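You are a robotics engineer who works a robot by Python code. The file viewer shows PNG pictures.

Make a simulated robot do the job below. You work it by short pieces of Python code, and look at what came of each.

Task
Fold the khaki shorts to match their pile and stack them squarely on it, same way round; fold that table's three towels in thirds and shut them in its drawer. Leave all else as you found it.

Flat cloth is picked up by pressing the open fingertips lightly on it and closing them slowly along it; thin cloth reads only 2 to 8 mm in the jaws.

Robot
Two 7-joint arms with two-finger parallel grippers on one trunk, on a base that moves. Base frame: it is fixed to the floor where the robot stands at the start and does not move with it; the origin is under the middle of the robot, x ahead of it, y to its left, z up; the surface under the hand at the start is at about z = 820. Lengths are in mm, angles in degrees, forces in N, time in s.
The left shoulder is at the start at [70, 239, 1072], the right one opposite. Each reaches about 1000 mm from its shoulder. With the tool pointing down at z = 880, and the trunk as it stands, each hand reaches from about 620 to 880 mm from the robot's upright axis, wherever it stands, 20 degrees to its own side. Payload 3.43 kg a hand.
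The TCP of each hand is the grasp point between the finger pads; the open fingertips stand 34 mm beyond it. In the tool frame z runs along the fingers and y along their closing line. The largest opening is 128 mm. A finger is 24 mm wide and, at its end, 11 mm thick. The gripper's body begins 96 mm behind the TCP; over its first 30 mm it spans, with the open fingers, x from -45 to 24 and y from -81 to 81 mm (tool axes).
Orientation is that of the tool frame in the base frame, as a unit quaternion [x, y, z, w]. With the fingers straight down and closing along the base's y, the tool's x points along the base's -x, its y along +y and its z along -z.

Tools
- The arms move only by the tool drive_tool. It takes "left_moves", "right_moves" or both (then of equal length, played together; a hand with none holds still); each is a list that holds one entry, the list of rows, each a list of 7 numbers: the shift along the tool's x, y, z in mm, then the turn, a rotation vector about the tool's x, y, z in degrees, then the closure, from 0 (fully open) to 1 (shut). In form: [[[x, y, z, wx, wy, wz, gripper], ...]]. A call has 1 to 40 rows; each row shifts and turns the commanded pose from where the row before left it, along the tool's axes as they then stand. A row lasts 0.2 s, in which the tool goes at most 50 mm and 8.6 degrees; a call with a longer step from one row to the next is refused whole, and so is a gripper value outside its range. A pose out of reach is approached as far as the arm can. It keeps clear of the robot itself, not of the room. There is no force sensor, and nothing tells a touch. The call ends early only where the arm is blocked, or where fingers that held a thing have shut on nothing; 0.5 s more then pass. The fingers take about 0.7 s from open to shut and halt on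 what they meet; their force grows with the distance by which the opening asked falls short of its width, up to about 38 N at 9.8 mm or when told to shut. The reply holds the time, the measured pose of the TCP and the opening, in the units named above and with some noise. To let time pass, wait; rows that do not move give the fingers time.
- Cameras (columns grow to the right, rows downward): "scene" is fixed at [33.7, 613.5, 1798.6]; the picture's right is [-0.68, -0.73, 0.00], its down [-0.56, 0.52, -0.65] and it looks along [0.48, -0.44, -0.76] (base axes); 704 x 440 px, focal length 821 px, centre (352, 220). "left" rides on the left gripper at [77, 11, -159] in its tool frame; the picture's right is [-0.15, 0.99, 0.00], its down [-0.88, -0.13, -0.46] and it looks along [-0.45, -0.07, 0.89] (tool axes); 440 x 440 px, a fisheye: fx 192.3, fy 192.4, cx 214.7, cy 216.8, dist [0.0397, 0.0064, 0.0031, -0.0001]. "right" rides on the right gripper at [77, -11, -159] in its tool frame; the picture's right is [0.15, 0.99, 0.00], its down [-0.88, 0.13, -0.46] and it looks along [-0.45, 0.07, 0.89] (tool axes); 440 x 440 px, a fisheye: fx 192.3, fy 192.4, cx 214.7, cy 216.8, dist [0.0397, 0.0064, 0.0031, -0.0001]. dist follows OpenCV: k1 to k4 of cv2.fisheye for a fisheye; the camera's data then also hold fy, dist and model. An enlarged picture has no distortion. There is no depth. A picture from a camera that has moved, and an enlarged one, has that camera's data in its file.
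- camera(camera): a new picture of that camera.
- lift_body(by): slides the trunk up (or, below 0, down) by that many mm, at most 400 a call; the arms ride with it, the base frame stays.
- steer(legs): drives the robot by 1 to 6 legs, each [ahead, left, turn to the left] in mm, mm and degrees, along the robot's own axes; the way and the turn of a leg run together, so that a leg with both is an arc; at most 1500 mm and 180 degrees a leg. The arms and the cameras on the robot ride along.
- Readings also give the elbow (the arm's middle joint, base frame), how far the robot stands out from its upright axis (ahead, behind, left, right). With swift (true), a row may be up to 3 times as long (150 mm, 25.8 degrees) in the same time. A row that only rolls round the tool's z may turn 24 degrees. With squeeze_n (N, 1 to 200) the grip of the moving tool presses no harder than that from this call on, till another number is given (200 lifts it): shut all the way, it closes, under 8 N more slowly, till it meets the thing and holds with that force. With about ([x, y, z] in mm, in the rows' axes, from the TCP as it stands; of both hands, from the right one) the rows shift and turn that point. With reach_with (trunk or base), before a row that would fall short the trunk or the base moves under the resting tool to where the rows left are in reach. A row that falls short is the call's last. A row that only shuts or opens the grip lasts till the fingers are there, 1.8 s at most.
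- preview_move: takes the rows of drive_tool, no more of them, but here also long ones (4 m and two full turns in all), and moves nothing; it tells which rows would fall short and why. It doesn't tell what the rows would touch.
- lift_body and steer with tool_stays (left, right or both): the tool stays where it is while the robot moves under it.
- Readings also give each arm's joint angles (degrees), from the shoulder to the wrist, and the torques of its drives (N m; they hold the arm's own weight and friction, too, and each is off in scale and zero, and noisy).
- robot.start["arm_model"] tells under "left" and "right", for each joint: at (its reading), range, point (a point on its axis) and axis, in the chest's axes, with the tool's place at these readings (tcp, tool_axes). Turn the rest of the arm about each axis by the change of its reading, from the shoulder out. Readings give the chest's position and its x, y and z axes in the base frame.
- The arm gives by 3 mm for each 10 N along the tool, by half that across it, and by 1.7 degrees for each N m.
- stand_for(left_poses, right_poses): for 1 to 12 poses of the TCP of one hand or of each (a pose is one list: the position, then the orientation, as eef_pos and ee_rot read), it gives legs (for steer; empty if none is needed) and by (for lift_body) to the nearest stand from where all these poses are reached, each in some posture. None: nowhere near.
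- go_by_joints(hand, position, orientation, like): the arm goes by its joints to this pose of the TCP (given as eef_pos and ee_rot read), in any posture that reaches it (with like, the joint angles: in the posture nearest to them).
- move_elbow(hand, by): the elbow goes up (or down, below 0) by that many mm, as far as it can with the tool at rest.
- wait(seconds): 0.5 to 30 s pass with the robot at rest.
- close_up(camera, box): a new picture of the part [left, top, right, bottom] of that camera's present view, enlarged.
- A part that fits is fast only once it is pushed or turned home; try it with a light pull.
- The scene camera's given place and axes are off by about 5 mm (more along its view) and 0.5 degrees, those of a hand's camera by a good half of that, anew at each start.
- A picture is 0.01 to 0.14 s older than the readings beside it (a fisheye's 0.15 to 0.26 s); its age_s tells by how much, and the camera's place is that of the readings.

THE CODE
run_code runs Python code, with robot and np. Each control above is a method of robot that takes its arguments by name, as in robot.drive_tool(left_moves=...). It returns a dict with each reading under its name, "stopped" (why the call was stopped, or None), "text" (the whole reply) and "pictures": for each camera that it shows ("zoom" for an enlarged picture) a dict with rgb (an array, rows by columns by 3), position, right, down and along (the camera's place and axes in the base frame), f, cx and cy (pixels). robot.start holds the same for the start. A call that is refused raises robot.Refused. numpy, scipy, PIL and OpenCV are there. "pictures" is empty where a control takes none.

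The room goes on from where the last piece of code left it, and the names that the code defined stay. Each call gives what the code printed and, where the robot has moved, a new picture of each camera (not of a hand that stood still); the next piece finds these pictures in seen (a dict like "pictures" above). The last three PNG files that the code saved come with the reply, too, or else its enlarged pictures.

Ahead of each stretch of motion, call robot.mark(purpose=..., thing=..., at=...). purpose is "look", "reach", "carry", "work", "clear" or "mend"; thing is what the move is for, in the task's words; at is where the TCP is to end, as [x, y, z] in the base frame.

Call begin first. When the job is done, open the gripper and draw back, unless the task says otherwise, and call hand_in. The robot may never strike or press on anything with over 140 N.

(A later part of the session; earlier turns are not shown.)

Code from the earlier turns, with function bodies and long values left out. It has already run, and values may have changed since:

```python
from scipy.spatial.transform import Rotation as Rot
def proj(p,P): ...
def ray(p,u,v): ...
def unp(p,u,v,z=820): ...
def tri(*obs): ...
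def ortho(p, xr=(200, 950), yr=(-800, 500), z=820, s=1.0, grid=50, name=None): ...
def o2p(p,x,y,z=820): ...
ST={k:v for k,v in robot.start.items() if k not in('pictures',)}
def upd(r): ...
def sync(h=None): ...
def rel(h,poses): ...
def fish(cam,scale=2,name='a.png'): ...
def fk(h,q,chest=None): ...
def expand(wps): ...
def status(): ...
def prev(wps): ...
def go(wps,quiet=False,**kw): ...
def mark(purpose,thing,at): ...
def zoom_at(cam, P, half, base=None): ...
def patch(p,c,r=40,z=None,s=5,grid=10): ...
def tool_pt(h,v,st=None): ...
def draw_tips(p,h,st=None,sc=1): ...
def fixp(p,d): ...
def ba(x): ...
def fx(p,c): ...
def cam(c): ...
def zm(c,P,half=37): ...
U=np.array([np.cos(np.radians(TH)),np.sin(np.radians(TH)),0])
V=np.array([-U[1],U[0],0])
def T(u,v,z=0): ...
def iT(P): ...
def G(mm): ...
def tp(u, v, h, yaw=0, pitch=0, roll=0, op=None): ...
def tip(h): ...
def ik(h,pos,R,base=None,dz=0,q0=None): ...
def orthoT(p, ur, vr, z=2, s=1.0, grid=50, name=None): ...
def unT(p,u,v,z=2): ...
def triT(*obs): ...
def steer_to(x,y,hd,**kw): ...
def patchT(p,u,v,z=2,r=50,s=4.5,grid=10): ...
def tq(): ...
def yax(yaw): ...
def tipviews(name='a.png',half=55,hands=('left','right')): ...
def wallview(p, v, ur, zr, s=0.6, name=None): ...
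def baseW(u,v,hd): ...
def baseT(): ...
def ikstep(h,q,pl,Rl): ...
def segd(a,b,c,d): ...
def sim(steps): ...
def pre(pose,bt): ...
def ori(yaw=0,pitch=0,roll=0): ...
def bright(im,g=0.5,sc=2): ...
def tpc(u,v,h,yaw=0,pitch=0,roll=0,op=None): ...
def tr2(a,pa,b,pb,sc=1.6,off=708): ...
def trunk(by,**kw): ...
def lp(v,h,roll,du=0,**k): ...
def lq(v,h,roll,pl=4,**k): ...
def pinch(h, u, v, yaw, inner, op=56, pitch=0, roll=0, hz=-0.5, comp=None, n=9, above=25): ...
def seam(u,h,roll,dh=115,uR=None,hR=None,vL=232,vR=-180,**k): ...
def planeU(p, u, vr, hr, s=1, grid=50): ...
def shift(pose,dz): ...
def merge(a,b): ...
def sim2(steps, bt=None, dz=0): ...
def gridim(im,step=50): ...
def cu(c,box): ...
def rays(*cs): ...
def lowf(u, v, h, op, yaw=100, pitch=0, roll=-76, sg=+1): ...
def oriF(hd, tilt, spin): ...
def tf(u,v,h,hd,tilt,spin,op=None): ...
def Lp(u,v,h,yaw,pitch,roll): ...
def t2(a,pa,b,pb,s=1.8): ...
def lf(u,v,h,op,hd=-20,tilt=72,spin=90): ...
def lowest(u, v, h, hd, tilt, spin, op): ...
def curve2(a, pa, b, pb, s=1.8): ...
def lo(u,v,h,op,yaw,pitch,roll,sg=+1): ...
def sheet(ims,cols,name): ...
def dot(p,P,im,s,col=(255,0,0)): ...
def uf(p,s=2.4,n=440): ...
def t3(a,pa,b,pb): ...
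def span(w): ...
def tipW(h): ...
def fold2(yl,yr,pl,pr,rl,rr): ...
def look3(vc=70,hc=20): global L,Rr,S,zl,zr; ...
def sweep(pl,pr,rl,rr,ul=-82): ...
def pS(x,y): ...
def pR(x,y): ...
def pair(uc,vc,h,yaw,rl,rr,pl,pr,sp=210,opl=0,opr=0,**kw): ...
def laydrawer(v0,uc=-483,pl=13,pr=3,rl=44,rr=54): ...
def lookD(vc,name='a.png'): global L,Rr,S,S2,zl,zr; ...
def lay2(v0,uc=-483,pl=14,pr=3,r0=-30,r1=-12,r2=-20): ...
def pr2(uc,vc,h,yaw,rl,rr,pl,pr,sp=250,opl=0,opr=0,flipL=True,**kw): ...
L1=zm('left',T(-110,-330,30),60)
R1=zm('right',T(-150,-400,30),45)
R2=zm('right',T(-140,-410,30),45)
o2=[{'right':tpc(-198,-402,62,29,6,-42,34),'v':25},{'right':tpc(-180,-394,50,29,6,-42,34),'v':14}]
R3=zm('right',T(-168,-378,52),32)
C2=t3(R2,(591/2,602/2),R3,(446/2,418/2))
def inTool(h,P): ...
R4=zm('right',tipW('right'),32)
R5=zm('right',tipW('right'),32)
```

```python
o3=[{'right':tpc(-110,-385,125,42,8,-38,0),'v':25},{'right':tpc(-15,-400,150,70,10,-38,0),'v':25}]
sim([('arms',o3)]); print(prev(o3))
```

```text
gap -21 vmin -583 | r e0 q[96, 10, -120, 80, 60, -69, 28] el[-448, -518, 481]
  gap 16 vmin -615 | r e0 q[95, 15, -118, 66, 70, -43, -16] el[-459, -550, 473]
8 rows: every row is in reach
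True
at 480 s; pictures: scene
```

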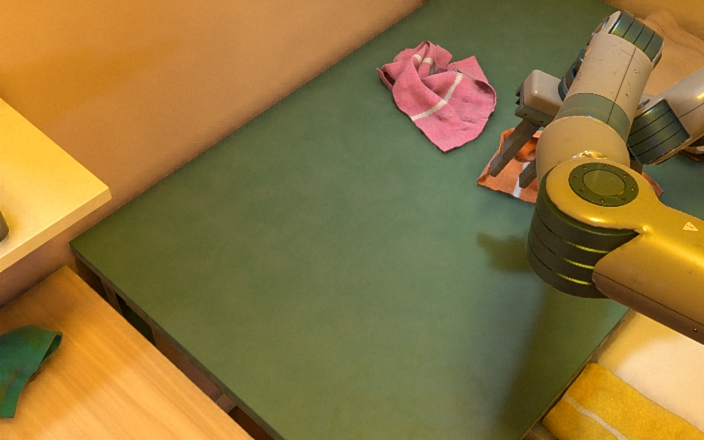

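```python
o3=[{'right':tpc(-110,-388,125,42,8,-36,0),'left':tpc(-110,-160,125,-66,16,28,36),'v':25},{'right':tpc(-15,-402,150,70,10,-38,0),'left':tpc(-95,-195,100,-75,18,35,36),'v':25}]
sim([('arms',o3)]); 
if prev(o3):
    mark('work','orange towel, unfold',o3[-1]['right'][0]); go(o3)
    L3=zm('left',T(-60,-240,20),55); R5=zm('right',T(-60,-280,40),70); SO=zm('scene',T(-100,-320,40),80)
    sheet([bright(L3['rgb'],0.75,2),bright(R5['rgb'],0.75,2)],2,'a.png'); sheet([bright(SO['rgb'],0.9,1.8)],1,'b.png')
```

```text
gap -19 vmin -589 | l e0 q[85, 28, -98, 94, 53, -71, 15] el[-357, 174, 413] | r e0 q[96, 11, -119, 79, 62, -69, 26] el[-450, -524, 481]
  gap 63 vmin -617 | l e0 q[82, 26, -100, 92, 43, -63, 11] el[-357, 161, 392] | r e0 q[95, 15, -117, 66, 69, -43, -16] el[-460, -552, 472]
8 rows: every row is in reach
left [492.8, -152.3, 946.3] err [ 1.5  0.7 -0.2] 0.2 open 36.0 elbow [219.0, 180.0, 1214.0] q [82.7, 25.8, -100.3, 92.4, 43.4, -63.2, 11.7]
right [587.9, -357.9, 995.7] err [ 1.5 -0.8 -0.7] 0.1 open 2.0 elbow [171.0, -539.0, 1296.0] q [95.6, 15.1, -117.6, 65.7, 69.8, -43.0, -15.9]
chest [-278.0, -168.9, 1270.0] base [-284.1, -171.0, -5.8] t 482.8
at 483 s; pictures: scene, right, left, a.png, b.png
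```

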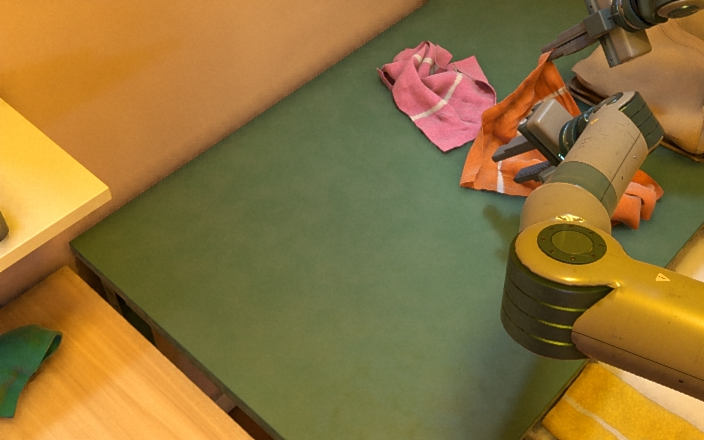

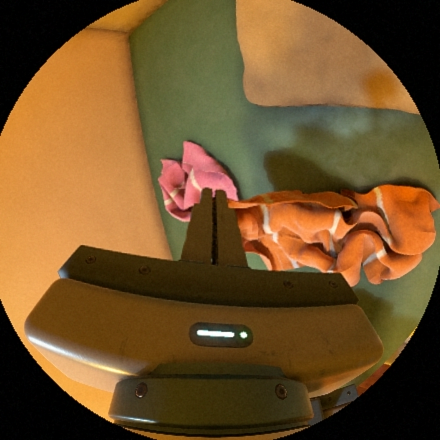

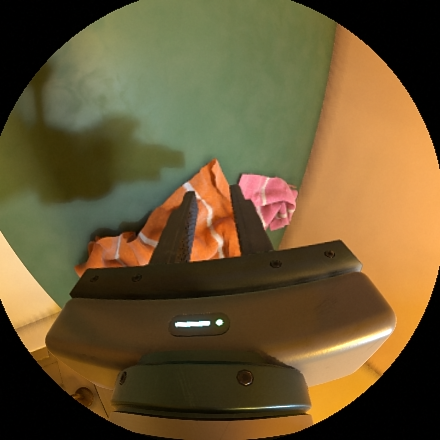

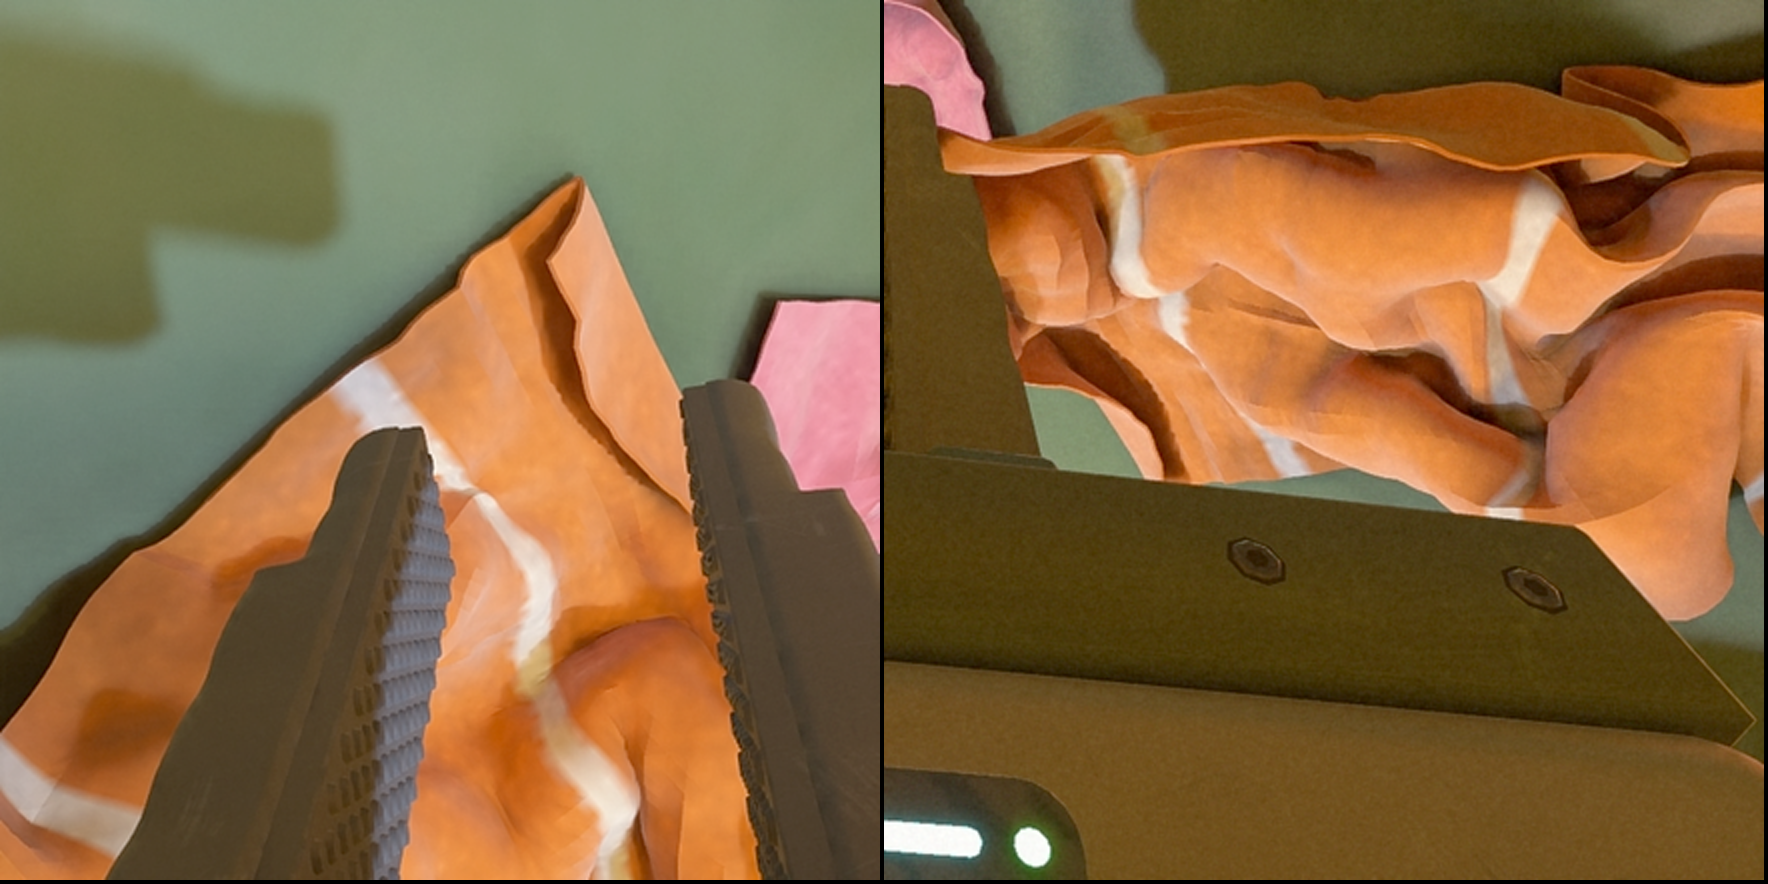

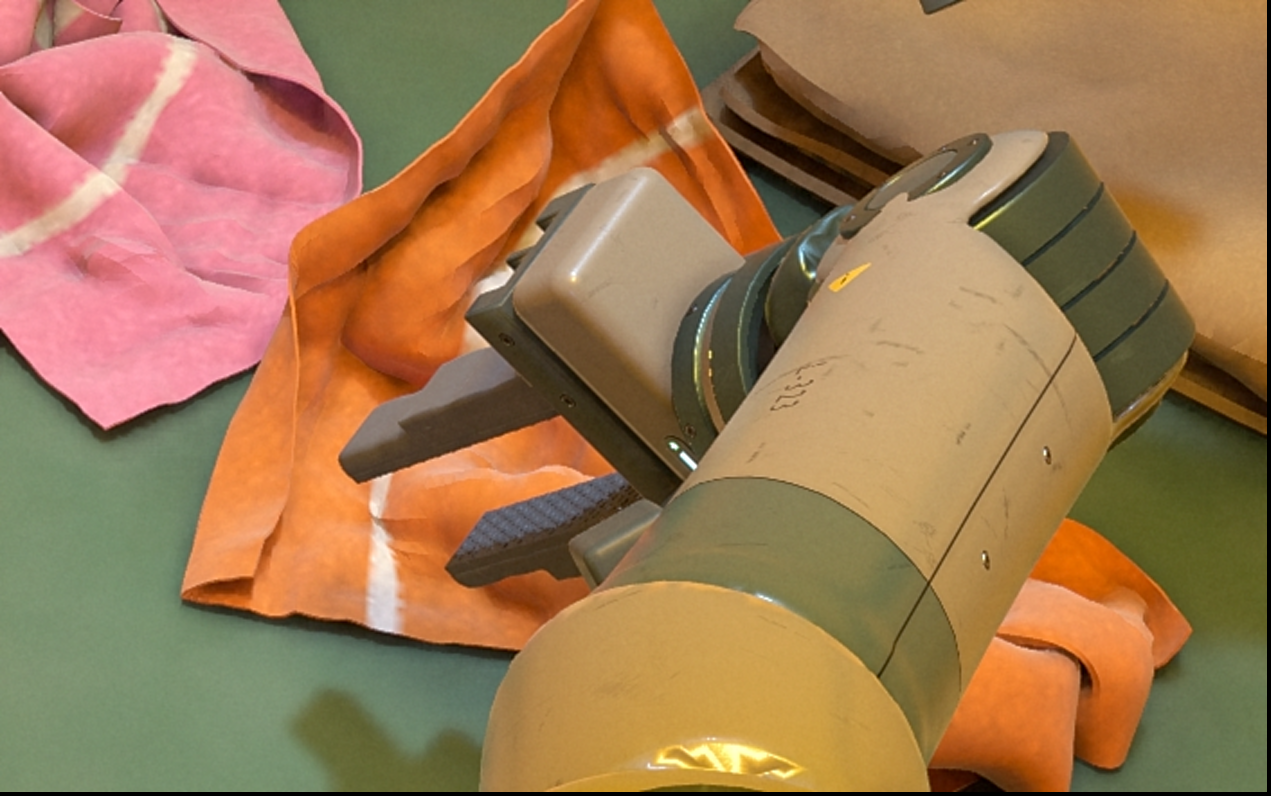

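```python
print('C1',t3(SO,(255/1.8,578/1.8),L3,(551/2,262/2)),'crease',t3(SO,(182/1.8,597/1.8),L3,(582/2,178/2)))
print('edge',t3(SO,(272/1.8,538/1.8),L3,(580/2,322/2)))
eS=[(255,578),(265,545),(278,525),(288,480),(297,420),(298,360),(290,290),(290,250),(320,215),(380,180)]
eL=[(551,262),(565,295),(580,322),(577,350),(585,395),(605,430),(640,465),(690,505)]
for r in curve2(L3,[(x*1.8/2,y*1.8/2) for x,y in eL],SO,eS,s=1.8): print(r)
```

```text
C1 ([-34.0, -204.0, 16.0], 1.2) crease ([-13.0, -196.0, -2.0], 1.2)
edge ([-32.0, -215.0, 25.0], 0.9)
([-35.0, -204.0, 19.0], 0.0)
([-32.0, -212.0, 19.0], 0.3)
([-32.0, -215.0, 26.0], 0.0)
([-28.0, -224.0, 21.0], 0.1)
([-19.0, -241.0, 14.0], 0.1)
([-14.0, -250.0, 16.0], 0.0)
([-10.0, -256.0, 26.0], 0.1)
([-5.0, -262.0, 39.0], 0.1)
at 483 s; pictures: none, as the robot has not moved
```

```python
o4=[{'right':tpc(-8,-388,212,76,10,-38,0),'left':tpc(-80,-205,75,-72,10,38,30),'v':20}]
sim([('arms',o4)]); 
if prev(o4):
    go(o4)
    L3=zm('left',T(-30,-225,25),45); SO=zm('scene',T(-30,-260,50),50)
    sheet([bright(L3['rgb'],0.75,2),bright(SO['rgb'],0.9,1.5)],2,'a.png')
```

```text
gap 95 vmin -620 | l e0 q[82, 17, -103, 83, 43, -71, 15] el[-350, 98, 379] | r e0 q[99, 16, -115, 65, 79, -44, -29] el[-464, -556, 502]
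4 rows: every row is in reach
left [508.0, -168.4, 920.7] err [ 1.3 -0.5 -0.7] 0.2 open 30.2 elbow [230.0, 116.0, 1201.0] q [81.4, 17.1, -102.1, 82.7, 42.3, -71.5, 14.9]
right [593.2, -345.9, 1057.5] err [ 0.7 -1.  -0.9] 0.1 open 2.0 elbow [166.0, -547.0, 1322.0] q [98.9, 16.3, -113.2, 65.6, 77.1, -44.6, -28.6]
chest [-277.9, -169.3, 1270.0] base [-284.1, -171.0, -5.8] t 484.8
at 485 s; pictures: scene, right, left, a.png
```

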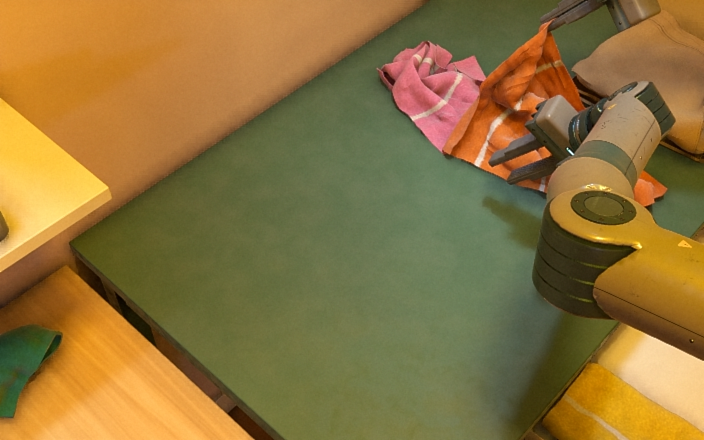

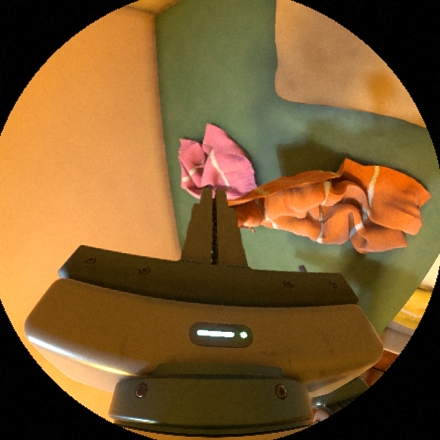

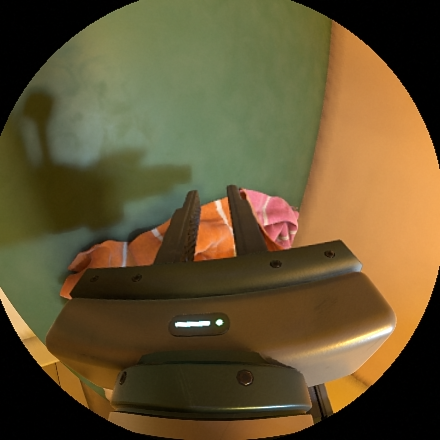

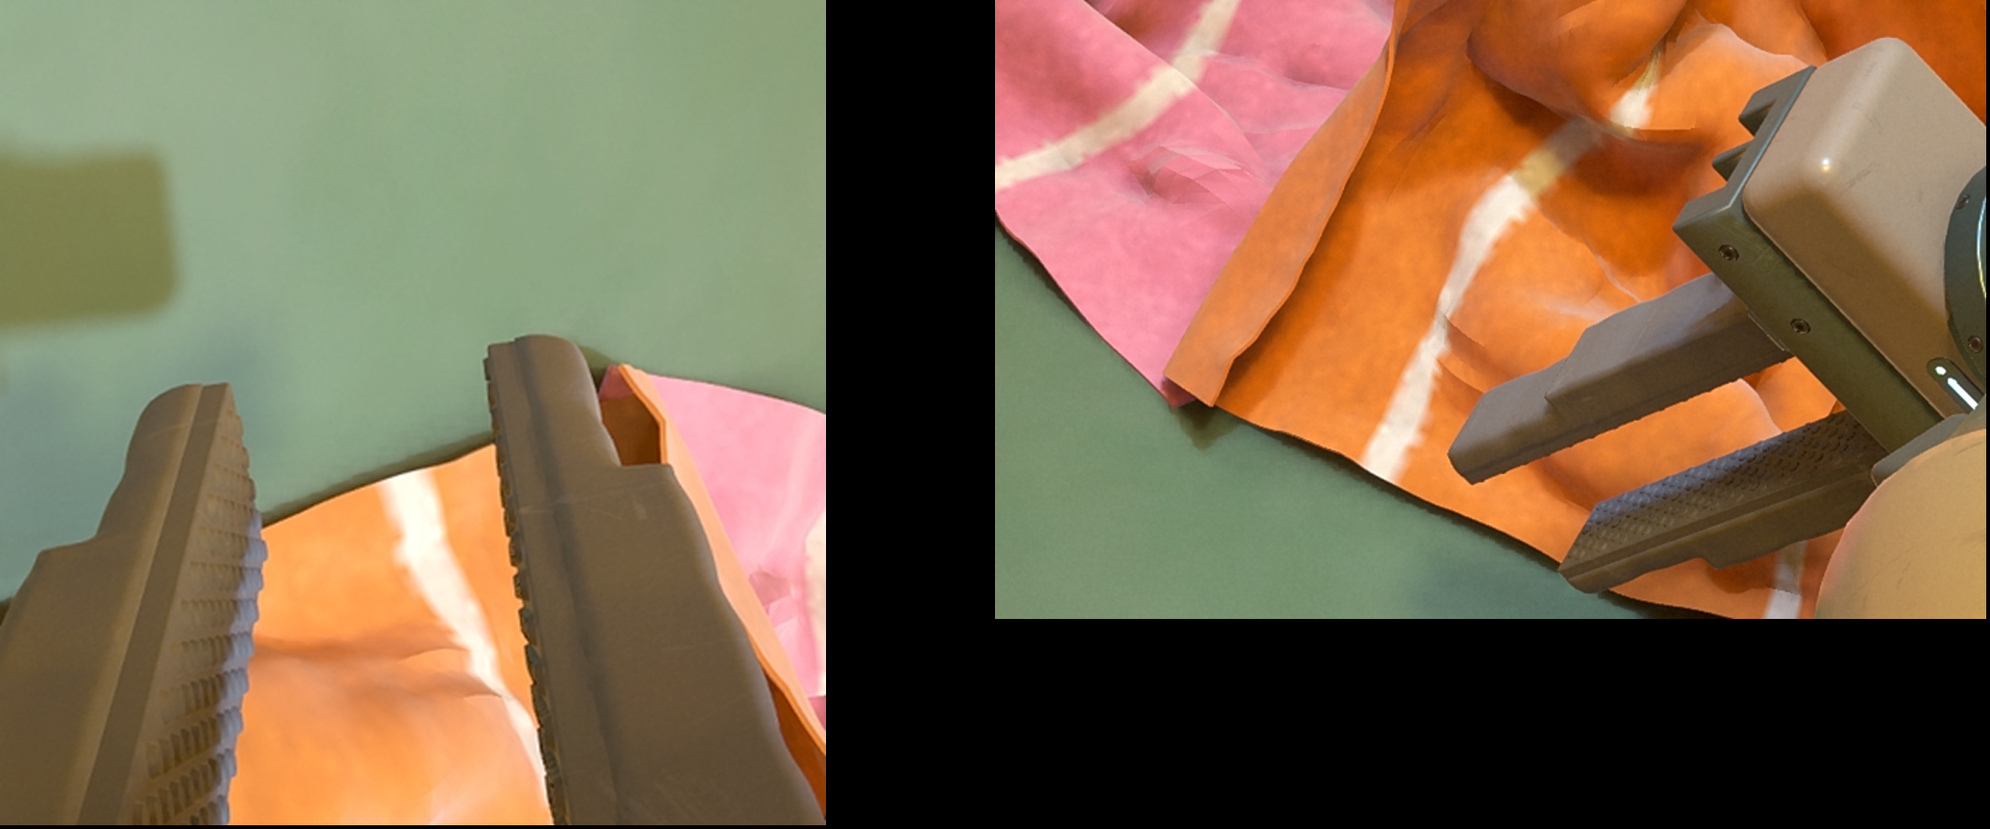

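```python
k=826/880
def pS(x,y): return ((x-995)/k/1.5,y/k/1.5)
def pR(x,y): return (x/k/2,y/k/2)
for a_,b_ in [((1164,375),(622,365)),((1214,406),(622,365)),((1236,357),(662,420)),((1176,407),(608,367))]:
    print(t3(SO,pS(*a_),L3,pR(*b_)))
R6=zm('right',T(10,-225,25),30); L4=zm('left',T(10,-225,25),25); S5=zm('scene',T(10,-225,25),22)
sheet([bright(R6['rgb'],0.75,1.4),bright(L4['rgb'],0.75,1.4),bright(S5['rgb'][:,132:572],0.9,1.4)],3,'a.png')
```

```text
([58.0, -238.0, -2.0], 2.8)
([33.0, -227.0, 15.0], 0.6)
([33.0, -234.0, 28.0], 0.2)
([51.0, -236.0, -4.0], 0.5)
at 485 s; pictures: a.png
```

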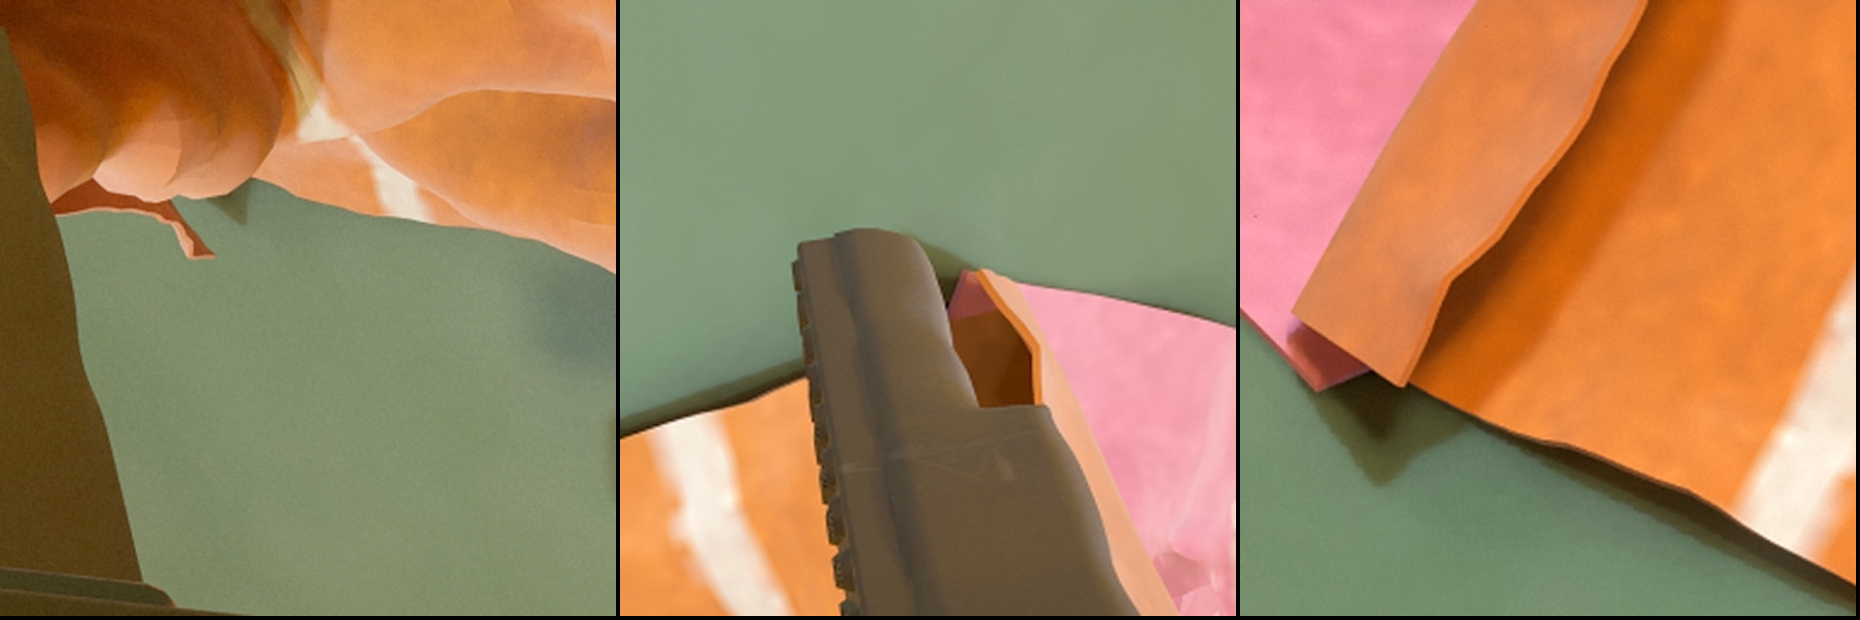

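```python
pr_=(214/1.4,257/1.4); pl_=(365/1.4,270/1.4); ps_=(165/1.4+132,386/1.4)
print(t3(R6,pr_,S5,ps_),t3(R6,pr_,L4,pl_))
print('crease',t3(R6,(192/1.4,257/1.4),S5,(53/1.4+132,313/1.4)),t3(R6,(192/1.4,257/1.4),L4,(355/1.4,270/1.4)))
print('bump',t3(R6,(175/1.4,222/1.4),S5,(210/1.4+132,280/1.4)),t3(R6,(175/1.4,222/1.4),L4,(418/1.4,345/1.4)))
```

```text
([32.0, -224.0, 17.0], 0.8) ([32.0, -226.0, 19.0], 1.0)
crease ([43.0, -222.0, 19.0], 4.4) ([35.0, -226.0, 18.0], 4.0)
bump ([38.0, -236.0, 25.0], 2.5) ([39.0, -236.0, 25.0], 1.1)
at 485 s; pictures: none, as the robot has not moved
```

```python
eS=[(165,386),(190,330),(210,280),(250,245),(300,185),(340,125),(375,55),(405,0)]
eS=[(x+132*1.4,y) for x,y in eS]
eR=[(214,257),(192,257),(183,240),(175,222),(150,212),(110,210),(80,212),(55,216)]
for r in curve2(S5,eS,R6,eR,s=1.4): print(r)
print([unT(S5,(x)/1.4+132,y/1.4,hh).round() for (x,y,hh) in [(53,313,5),(53,313,12),(110,215,8),(170,100,8),(240,0,10)]])
```

```text
([32.0, -224.0, 17.0], 0.8)
([32.0, -228.0, 24.0], 0.1)
([32.0, -231.0, 30.0], 0.1)
([29.0, -235.0, 35.0], 0.0)
([27.0, -240.0, 42.0], 0.0)
([27.0, -248.0, 47.0], 0.0)
([28.0, -255.0, 52.0], 0.0)
([28.0, -259.0, 58.0], 0.1)
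[array([  56., -235.,    5.]), array([  52., -229.,   12.]), array([  60., -251.,    8.]), array([  68., -272.,    8.]), array([  71., -291.,   10.])]
at 485 s; pictures: none, as the robot has not moved
```

```python
MT=np.array([U,V,[0,0,1]]).T
def fr(P,z,x,op):
    z=np.array(z,float); z/=np.linalg.norm(z); x=np.array(x,float); x-=z*(x@z); x/=np.linalg.norm(x)
    R=Rot.from_matrix(MT@np.array([x,np.cross(z,x),z]).T); return (T(*P)-R.apply([0,0,34]),R,G(op))
z_=np.array([0.72,-0.46,-0.52]); z_/=np.linalg.norm(z_); x_=(0.15,0.75,-0.6); P=np.array([41,-242,31.])
o5=[{'left':fr(P-45*z_+[0,0,8],z_,x_,24),'v':30},{'left':fr(P,z_,x_,20),'v':14}]
sim([('arms',o5)]); print(prev(o5))
for nm,vv in[('cam',[77,11,-159]),('bodyA',[24,-81,-96]),('bodyB',[24,81,-96]),('tip',[12,-21,34])]:
    print(nm,iT(o5[1]['left'][0]+o5[1]['left'][1].apply(vv)))
```

```text
gap 117 vmin -624 | l e0 q[70, 26, -94, 72, 22, -28, 19] el[-375, 162, 310]
  gap 179 vmin -624 | l e0 q[70, 18, -97, 57, 25, -20, 17] el[-372, 107, 298]
8 rows: every row is in reach
True
cam [-82.7 -86.9  93.7]
bodyA [-105.9 -192.4   33.8]
bodyB [   5.4 -133.2  135.6]
tip [  27.8 -240.    10.9]
at 485 s; pictures: scene
```

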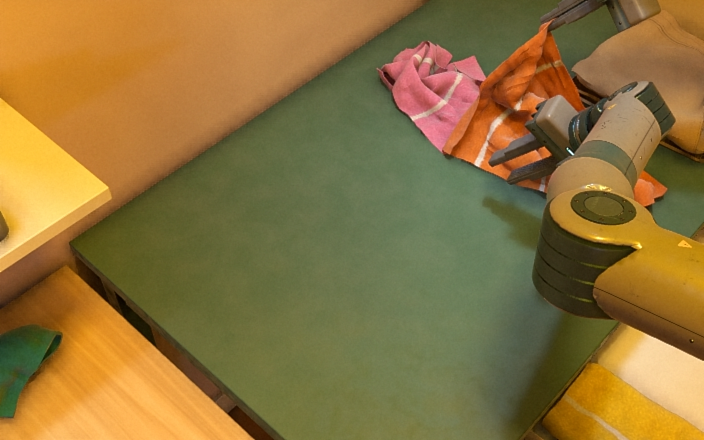

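```python
mark('reach','orange towel, left corner',o5[-1]['left'][0])
go([o5[0],{'left':fr(P-20*z_,z_,x_,22),'v':14}])
L4=zm('left',tipW('left'),32); S5=zm('scene',T(25,-235,25),26)
sheet([bright(L4['rgb'],0.75,2),bright(S5['rgb'][:,132:572],0.9,2)],2,'a.png')
```

```text
left [611.3, -171.5, 879.1] err [ 0.5 -0.1  0. ] 0.2 open 21.2 elbow [203.0, 148.0, 1122.0] q [69.2, 21.2, -94.2, 63.3, 22.7, -23.9, 17.0]
right [593.3, -344.8, 1057.2] err [ 0.8  0.1 -1.2] 0.1 open 2.0 elbow [166.0, -546.0, 1322.0] q [98.8, 16.2, -113.2, 65.6, 77.0, -44.6, -28.5]
chest [-277.8, -168.9, 1270.1] base [-284.1, -171.0, -5.8] t 487.8
at 488 s; pictures: scene, left, a.png
```

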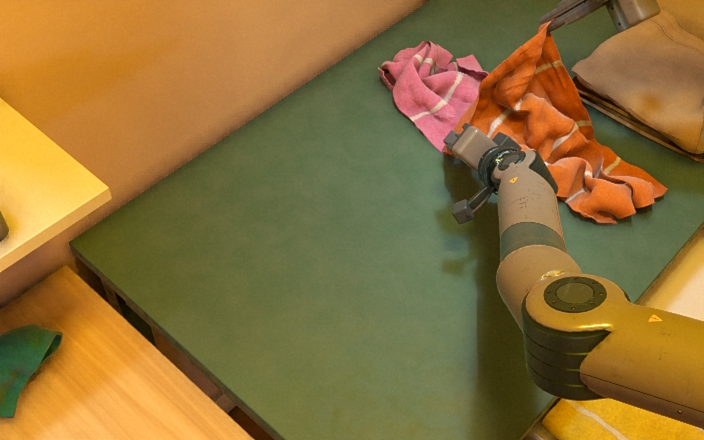

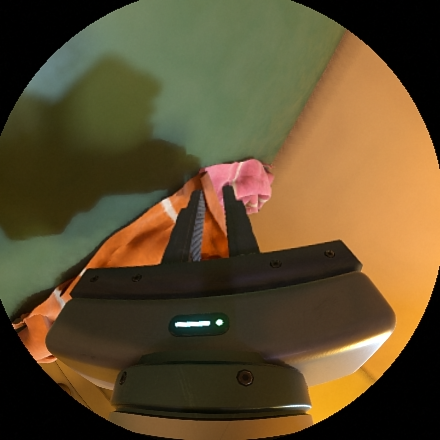

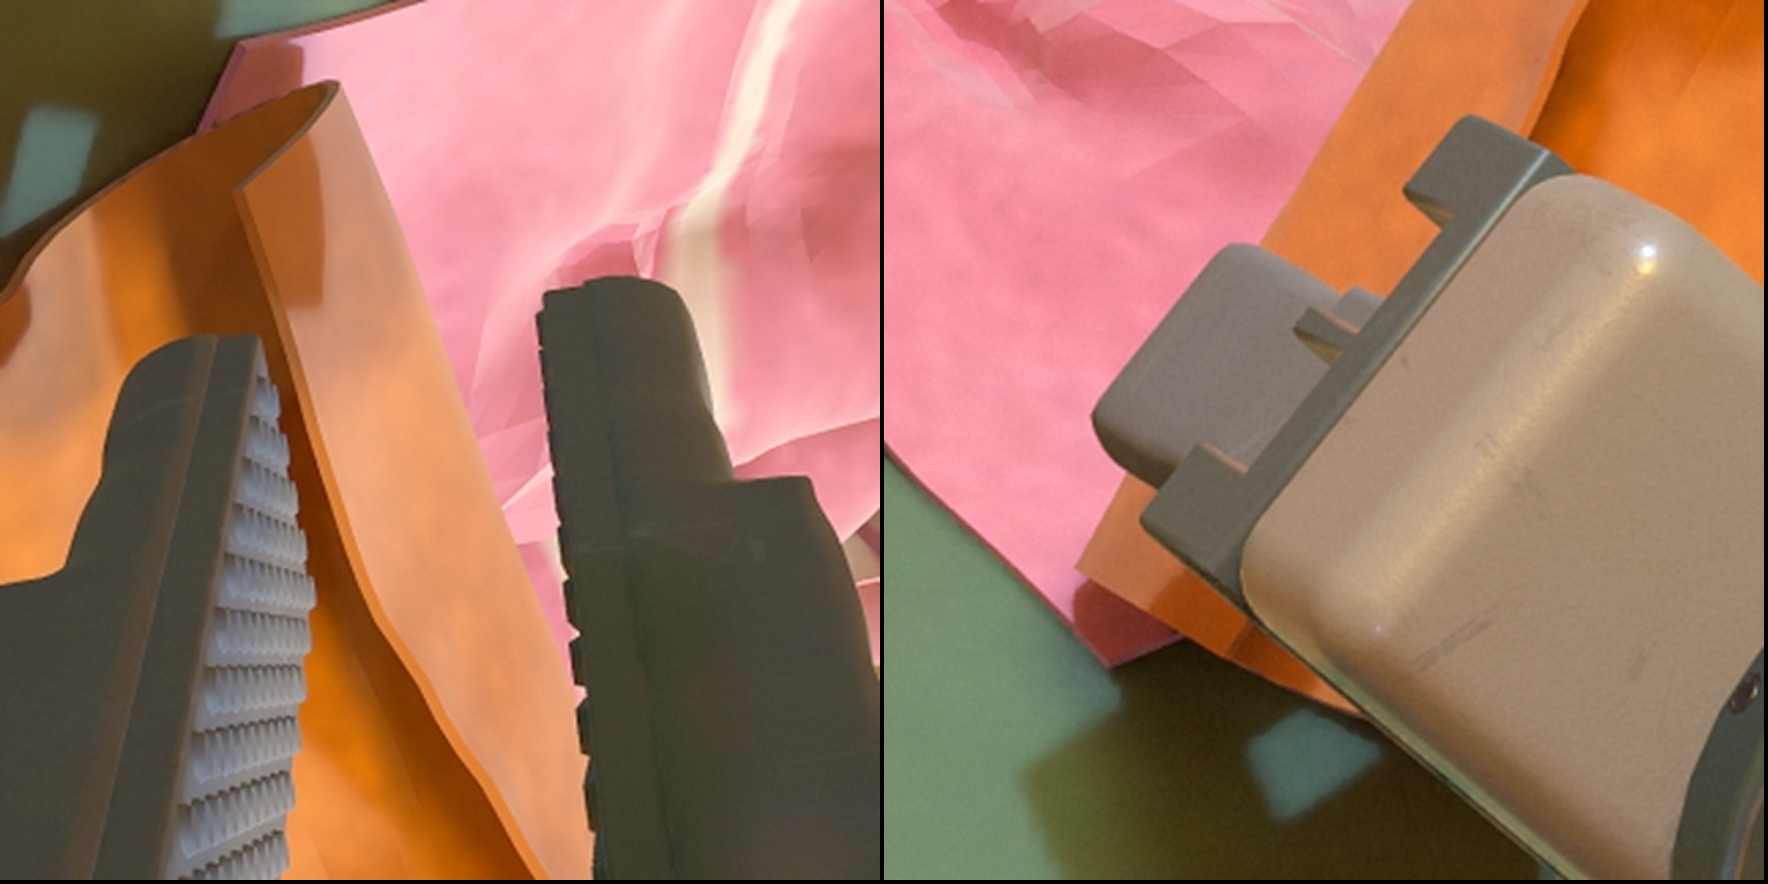

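```python
y_=np.cross(z_,np.array(x_)-z_*(np.array(x_)@z_)); y_/=np.linalg.norm(y_)
go([{'left':fr(P-1*z_-1*y_,z_,x_,22),'v':11}],quiet=True)
L4=zm('left',tipW('left'),32)
go([{'left':fr(P-1*z_+1*y_,z_,x_,0),'n':3},{'left':(None,None,None),'n':1}])
L5=zm('left',tipW('left'),32)
sheet([bright(L4['rgb'],0.75,2),bright(L5['rgb'],0.75,2)],2,'a.png')
```

```text
left [626.9, -178.6, 869.3] err [ 1.2  0.  -0.5] 0.3 open 1.7 elbow [206.0, 124.0, 1119.0] q [69.1, 18.0, -95.1, 56.3, 24.6, -19.9, 15.6]
right [593.3, -344.9, 1057.2] err [ 0.8 -0.  -1.2] 0.1 open 2.0 elbow [166.0, -546.0, 1322.0] q [98.8, 16.2, -113.2, 65.6, 77.0, -44.6, -28.5]
chest [-277.8, -169.0, 1270.1] base [-284.1, -171.0, -5.8] t 490.6
at 491 s; pictures: scene, left, a.png
```

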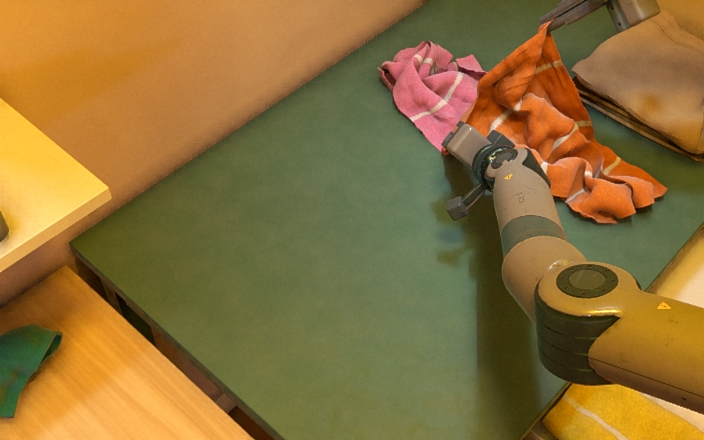

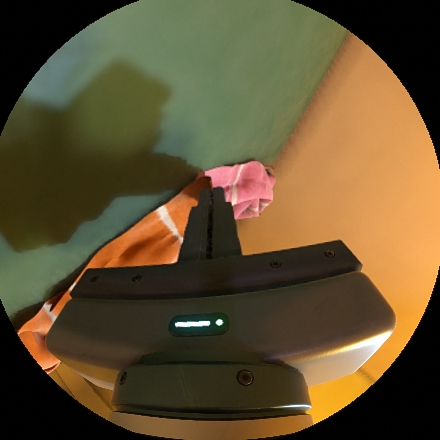

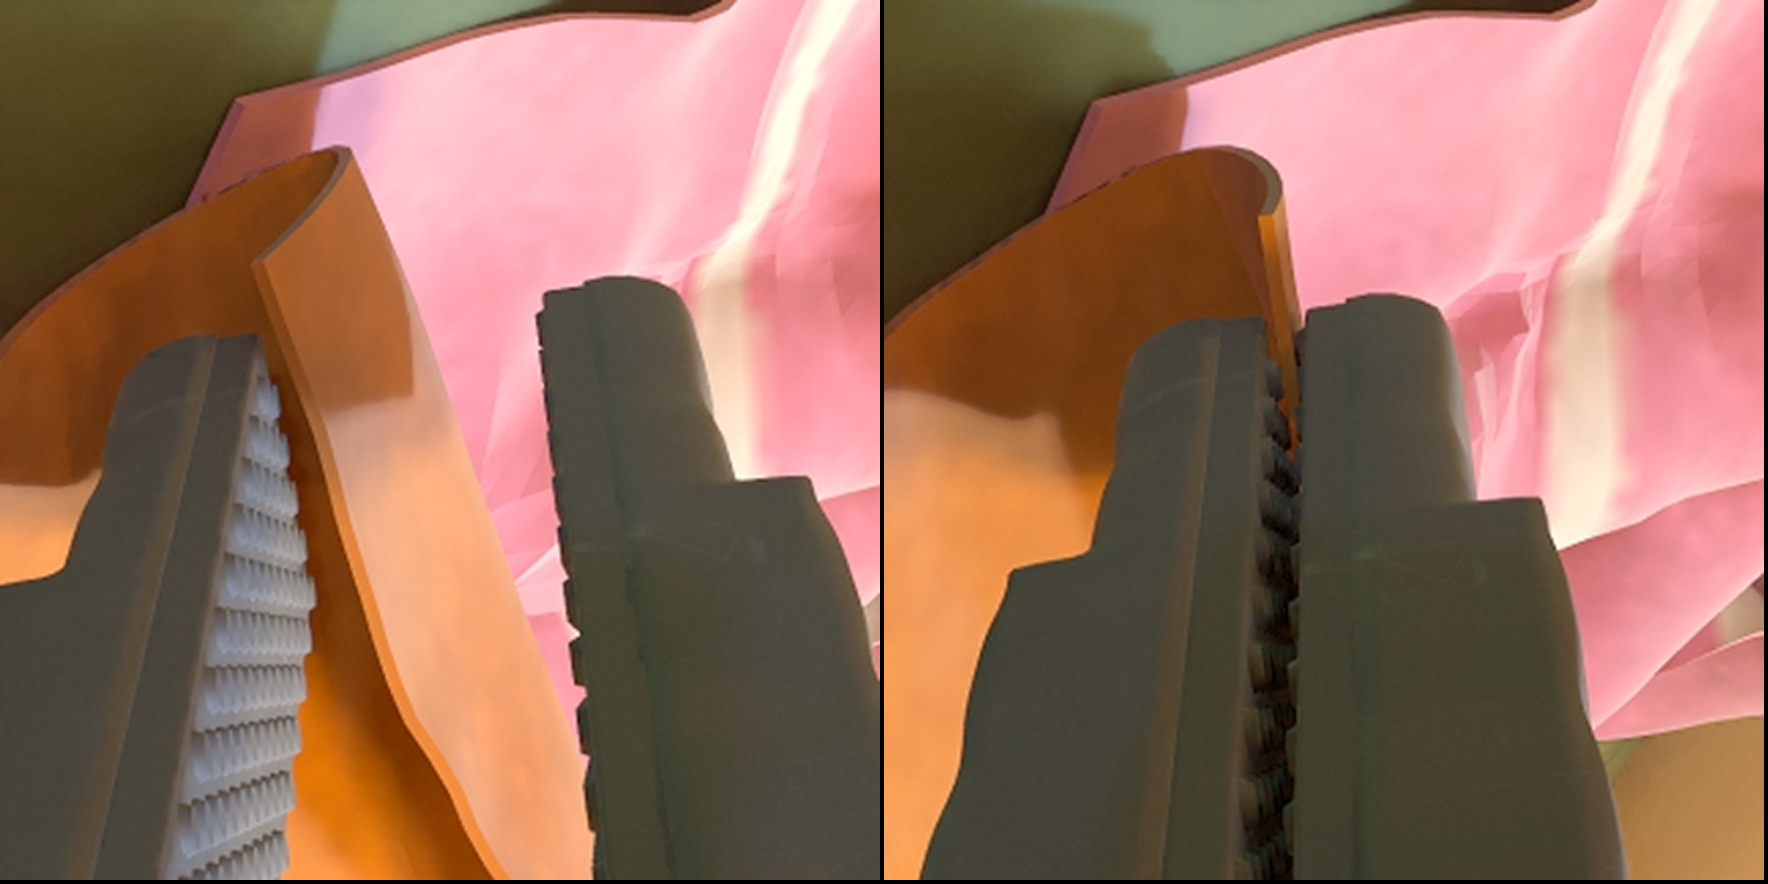

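```python
SP_=238
def po(uc,vc,h,yaw,rl,rr,pl,pr,**kw): return pr2(uc,vc,h,yaw,rl,rr,pl,pr,sp=SP_,**kw)
h1=[{'left':tp(0,-180,150,-85,8,30,0),'right':tpc(-35,-392,255,78,8,-30,0),'v':30},
    po(-110,-270,350,62,-15,-15,4,4,v=35),po(-195,-130,455,8,0,0,14,4,v=35)]
def stage1(vL,uc=-195,pl=14,pr=4):
    return [po(uc,vL+195,425,0,0,0,pl,pr),po(uc,vL+100,380,0,3,3,pl,pr),po(uc,vL-15,285,0,3,3,pl,pr),po(uc,vL+130,160,0,-8,-8,pl,pr),po(uc,vL+280,15,0,-20,-15,pl,pr)]
loopg=lambda vL:[pair(-200,vL+20,2,0,3,3,12,8,sp=200)]
print(span(h1))
sim([('arms',h1+stage1(-285)+loopg(-285))])
sim([('arms',h1),('base',(-865,-30,-4)),('arms',stage1(-125)+loopg(-125))])
```

```text
[234, 232, 232, 234, 238, 233, 230, 229, 229, 232, 237, 228, 220, 215, 212, 212, 215, 220, 228, 238]
  gap 130 vmin -624 | l e0 q[96, 17, -115, 66, 78, -52, -19] el[-346, 94, 479] | r e0 q[102, 17, -110, 64, 90, -55, -40] el[-470, -559, 526]
  gap 123 vmin -631 | l e0 q[110, 15, -106, 56, 103, -80, -68] el[-367, 85, 584] | r e0 q[115, 18, -109, 76, 103, -78, -18] el[-503, -566, 616]
  gap 32 vmin -618 | l e0 q[117, 16, -103, 52, 103, -94, -127] el[-388, 93, 635] | r e0 q[129, 1, -104, 76, 128, -86, 52] el[-522, -428, 711]
  gap 20 vmin -467 | l e0 q[116, 21, -103, 60, 102, -90, -133] el[-385, 134, 620] | r e0 q[128, -7, -106, 73, 129, -83, 62] el[-514, -376, 701]
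  gap 24 vmin -546 | l e0 q[112, 9, -104, 52, 101, -89, -130] el[-374, 43, 599] | r e0 q[126, 7, -109, 88, 125, -75, 62] el[-515, -481, 689]
  gap 27 vmin -643 | l e0 q[103, -6, -106, 35, 99, -84, -130] el[-381, -76, 532] | r e0 q[121, 20, -116, 101, 115, -67, 60] el[-524, -578, 645]
  gap 37 vmin -609 | l e0 q[96, 23, -107, 71, 93, -64, -120] el[-351, 140, 484] | r e0 q[112, -7, -121, 89, 109, -66, 75] el[-453, -390, 588]
  gap 34 vmin -460 | l e0 q[81, 41, -104, 72, 96, -45, -139] el[-396, 271, 385] | r e22 q[74, -22, -98, 61, 70, -92, 74] el[-462, -274, 335]
  gap 18 vmin -634 | l e0 q[75, 1, -91, 45, 69, -74, 56] el[-370, -24, 339] | r e12 q[63, 19, -80, 97, 59, -87, 65] el[-510, -570, 264]
  gap 130 vmin -624 | l e0 q[96, 17, -115, 66, 78, -52, -19] el[-346, 94, 479] | r e0 q[102, 17, -110, 64, 90, -55, -40] el[-470, -559, 526]
  gap 123 vmin -631 | l e0 q[110, 15, -106, 56, 103, -80, -68] el[-367, 85, 584] | r e0 q[115, 18, -109, 76, 103, -78, -18] el[-503, -566, 616]
  gap 32 vmin -618 | l e0 q[117, 16, -103, 52, 103, -94, -127] el[-388, 93, 635] | r e0 q[129, 1, -104, 76, 128, -86, 52] el[-522, -428, 711]
base (-865, -30, -4) {'left': array([-65. ,  88. , 457.9]), 'right': array([-295.7,   29.6,  455.8])}
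  gap 14 vmin -342 | l e0 q[116, 19, -101, 61, 103, -90, -135] el[-394, 283, 621] | r e0 q[130, -5, -107, 77, 130, -82, 69] el[-477, -235, 712]
  gap 20 vmin -406 | l e0 q[112, 8, -103, 56, 101, -88, -130] el[-378, 199, 603] | r e0 q[128, 10, -110, 94, 125, -73, 70] el[-474, -342, 703]
  gap 30 vmin -505 | l e0 q[104, -7, -105, 43, 99, -83, -128] el[-373, 92, 541] | r e0 q[124, 23, -119, 108, 114, -65, 70] el[-478, -441, 661]
  gap 37 vmin -467 | l e0 q[96, 20, -106, 73, 93, -64, -122] el[-360, 292, 484] | r e0 q[113, -5, -123, 94, 110, -64, 83] el[-412, -238, 600]
  gap 25 vmin -342 | l e0 q[80, 38, -103, 71, 98, -47, -144] el[-410, 413, 380] | r e15 q[68, -22, -89, 59, 61, -100, 77] el[-441, -113, 303]
  gap 15 vmin -502 | l e0 q[75, 0, -92, 51, 68, -75, 56] el[-367, 139, 336] | r e1 q[65, 23, -84, 104, 60, -87, 76] el[-451, -438, 275]
at 491 s; pictures: none, as the robot has not moved
```

```python
h1=[{'left':tp(0,-180,150,-85,8,30,0),'right':tpc(-35,-392,255,78,8,-30,0),'v':30},
    po(-110,-280,350,62,-15,-15,4,4,v=35),po(-160,-220,425,35,-8,-8,9,4,v=35),po(-195,-150,460,8,0,0,14,4,v=35)]
print(span(h1))
if prev(h1):
    mark('work','orange towel, unfold',h1[-1]['right'][0]); go(h1); upd(robot.wait(seconds=1.5))
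    S2=zm('scene',T(-195,-150,230),190); zl=zm('left',T(-150,-140,250),80); zr=zm('right',T(-280,-160,250),80)
    sheet([bright(S2['rgb'],0.85,1.8)],1,'a.png'); sheet([bright(zl['rgb'],0.7,2),bright(zr['rgb'],0.7,2)],2,'b.png')
```

```text
[234, 232, 232, 234, 238, 233, 230, 229, 229, 232, 237, 233, 231, 231, 233, 238, 233, 231, 233, 238]
20 rows: every row is in reach
left [516.8, -94.6, 1316.4] err [-0.5  1.1  0.5] 0.3 open 1.7 elbow [194.0, 90.0, 1461.0] q [117.4, 13.1, -102.2, 49.7, 102.7, -94.6, -126.9]
right [291.6, -145.2, 1313.8] err [ 1.1  0.4 -1. ] 0.2 open 2.0 elbow [95.0, -439.0, 1541.0] q [130.0, 3.0, -105.1, 78.1, 128.3, -85.6, 50.9]
chest [-278.5, -168.4, 1271.5] base [-284.1, -171.0, -5.8] t 496.0
at 498 s; pictures: scene, right, left, a.png, b.png
```

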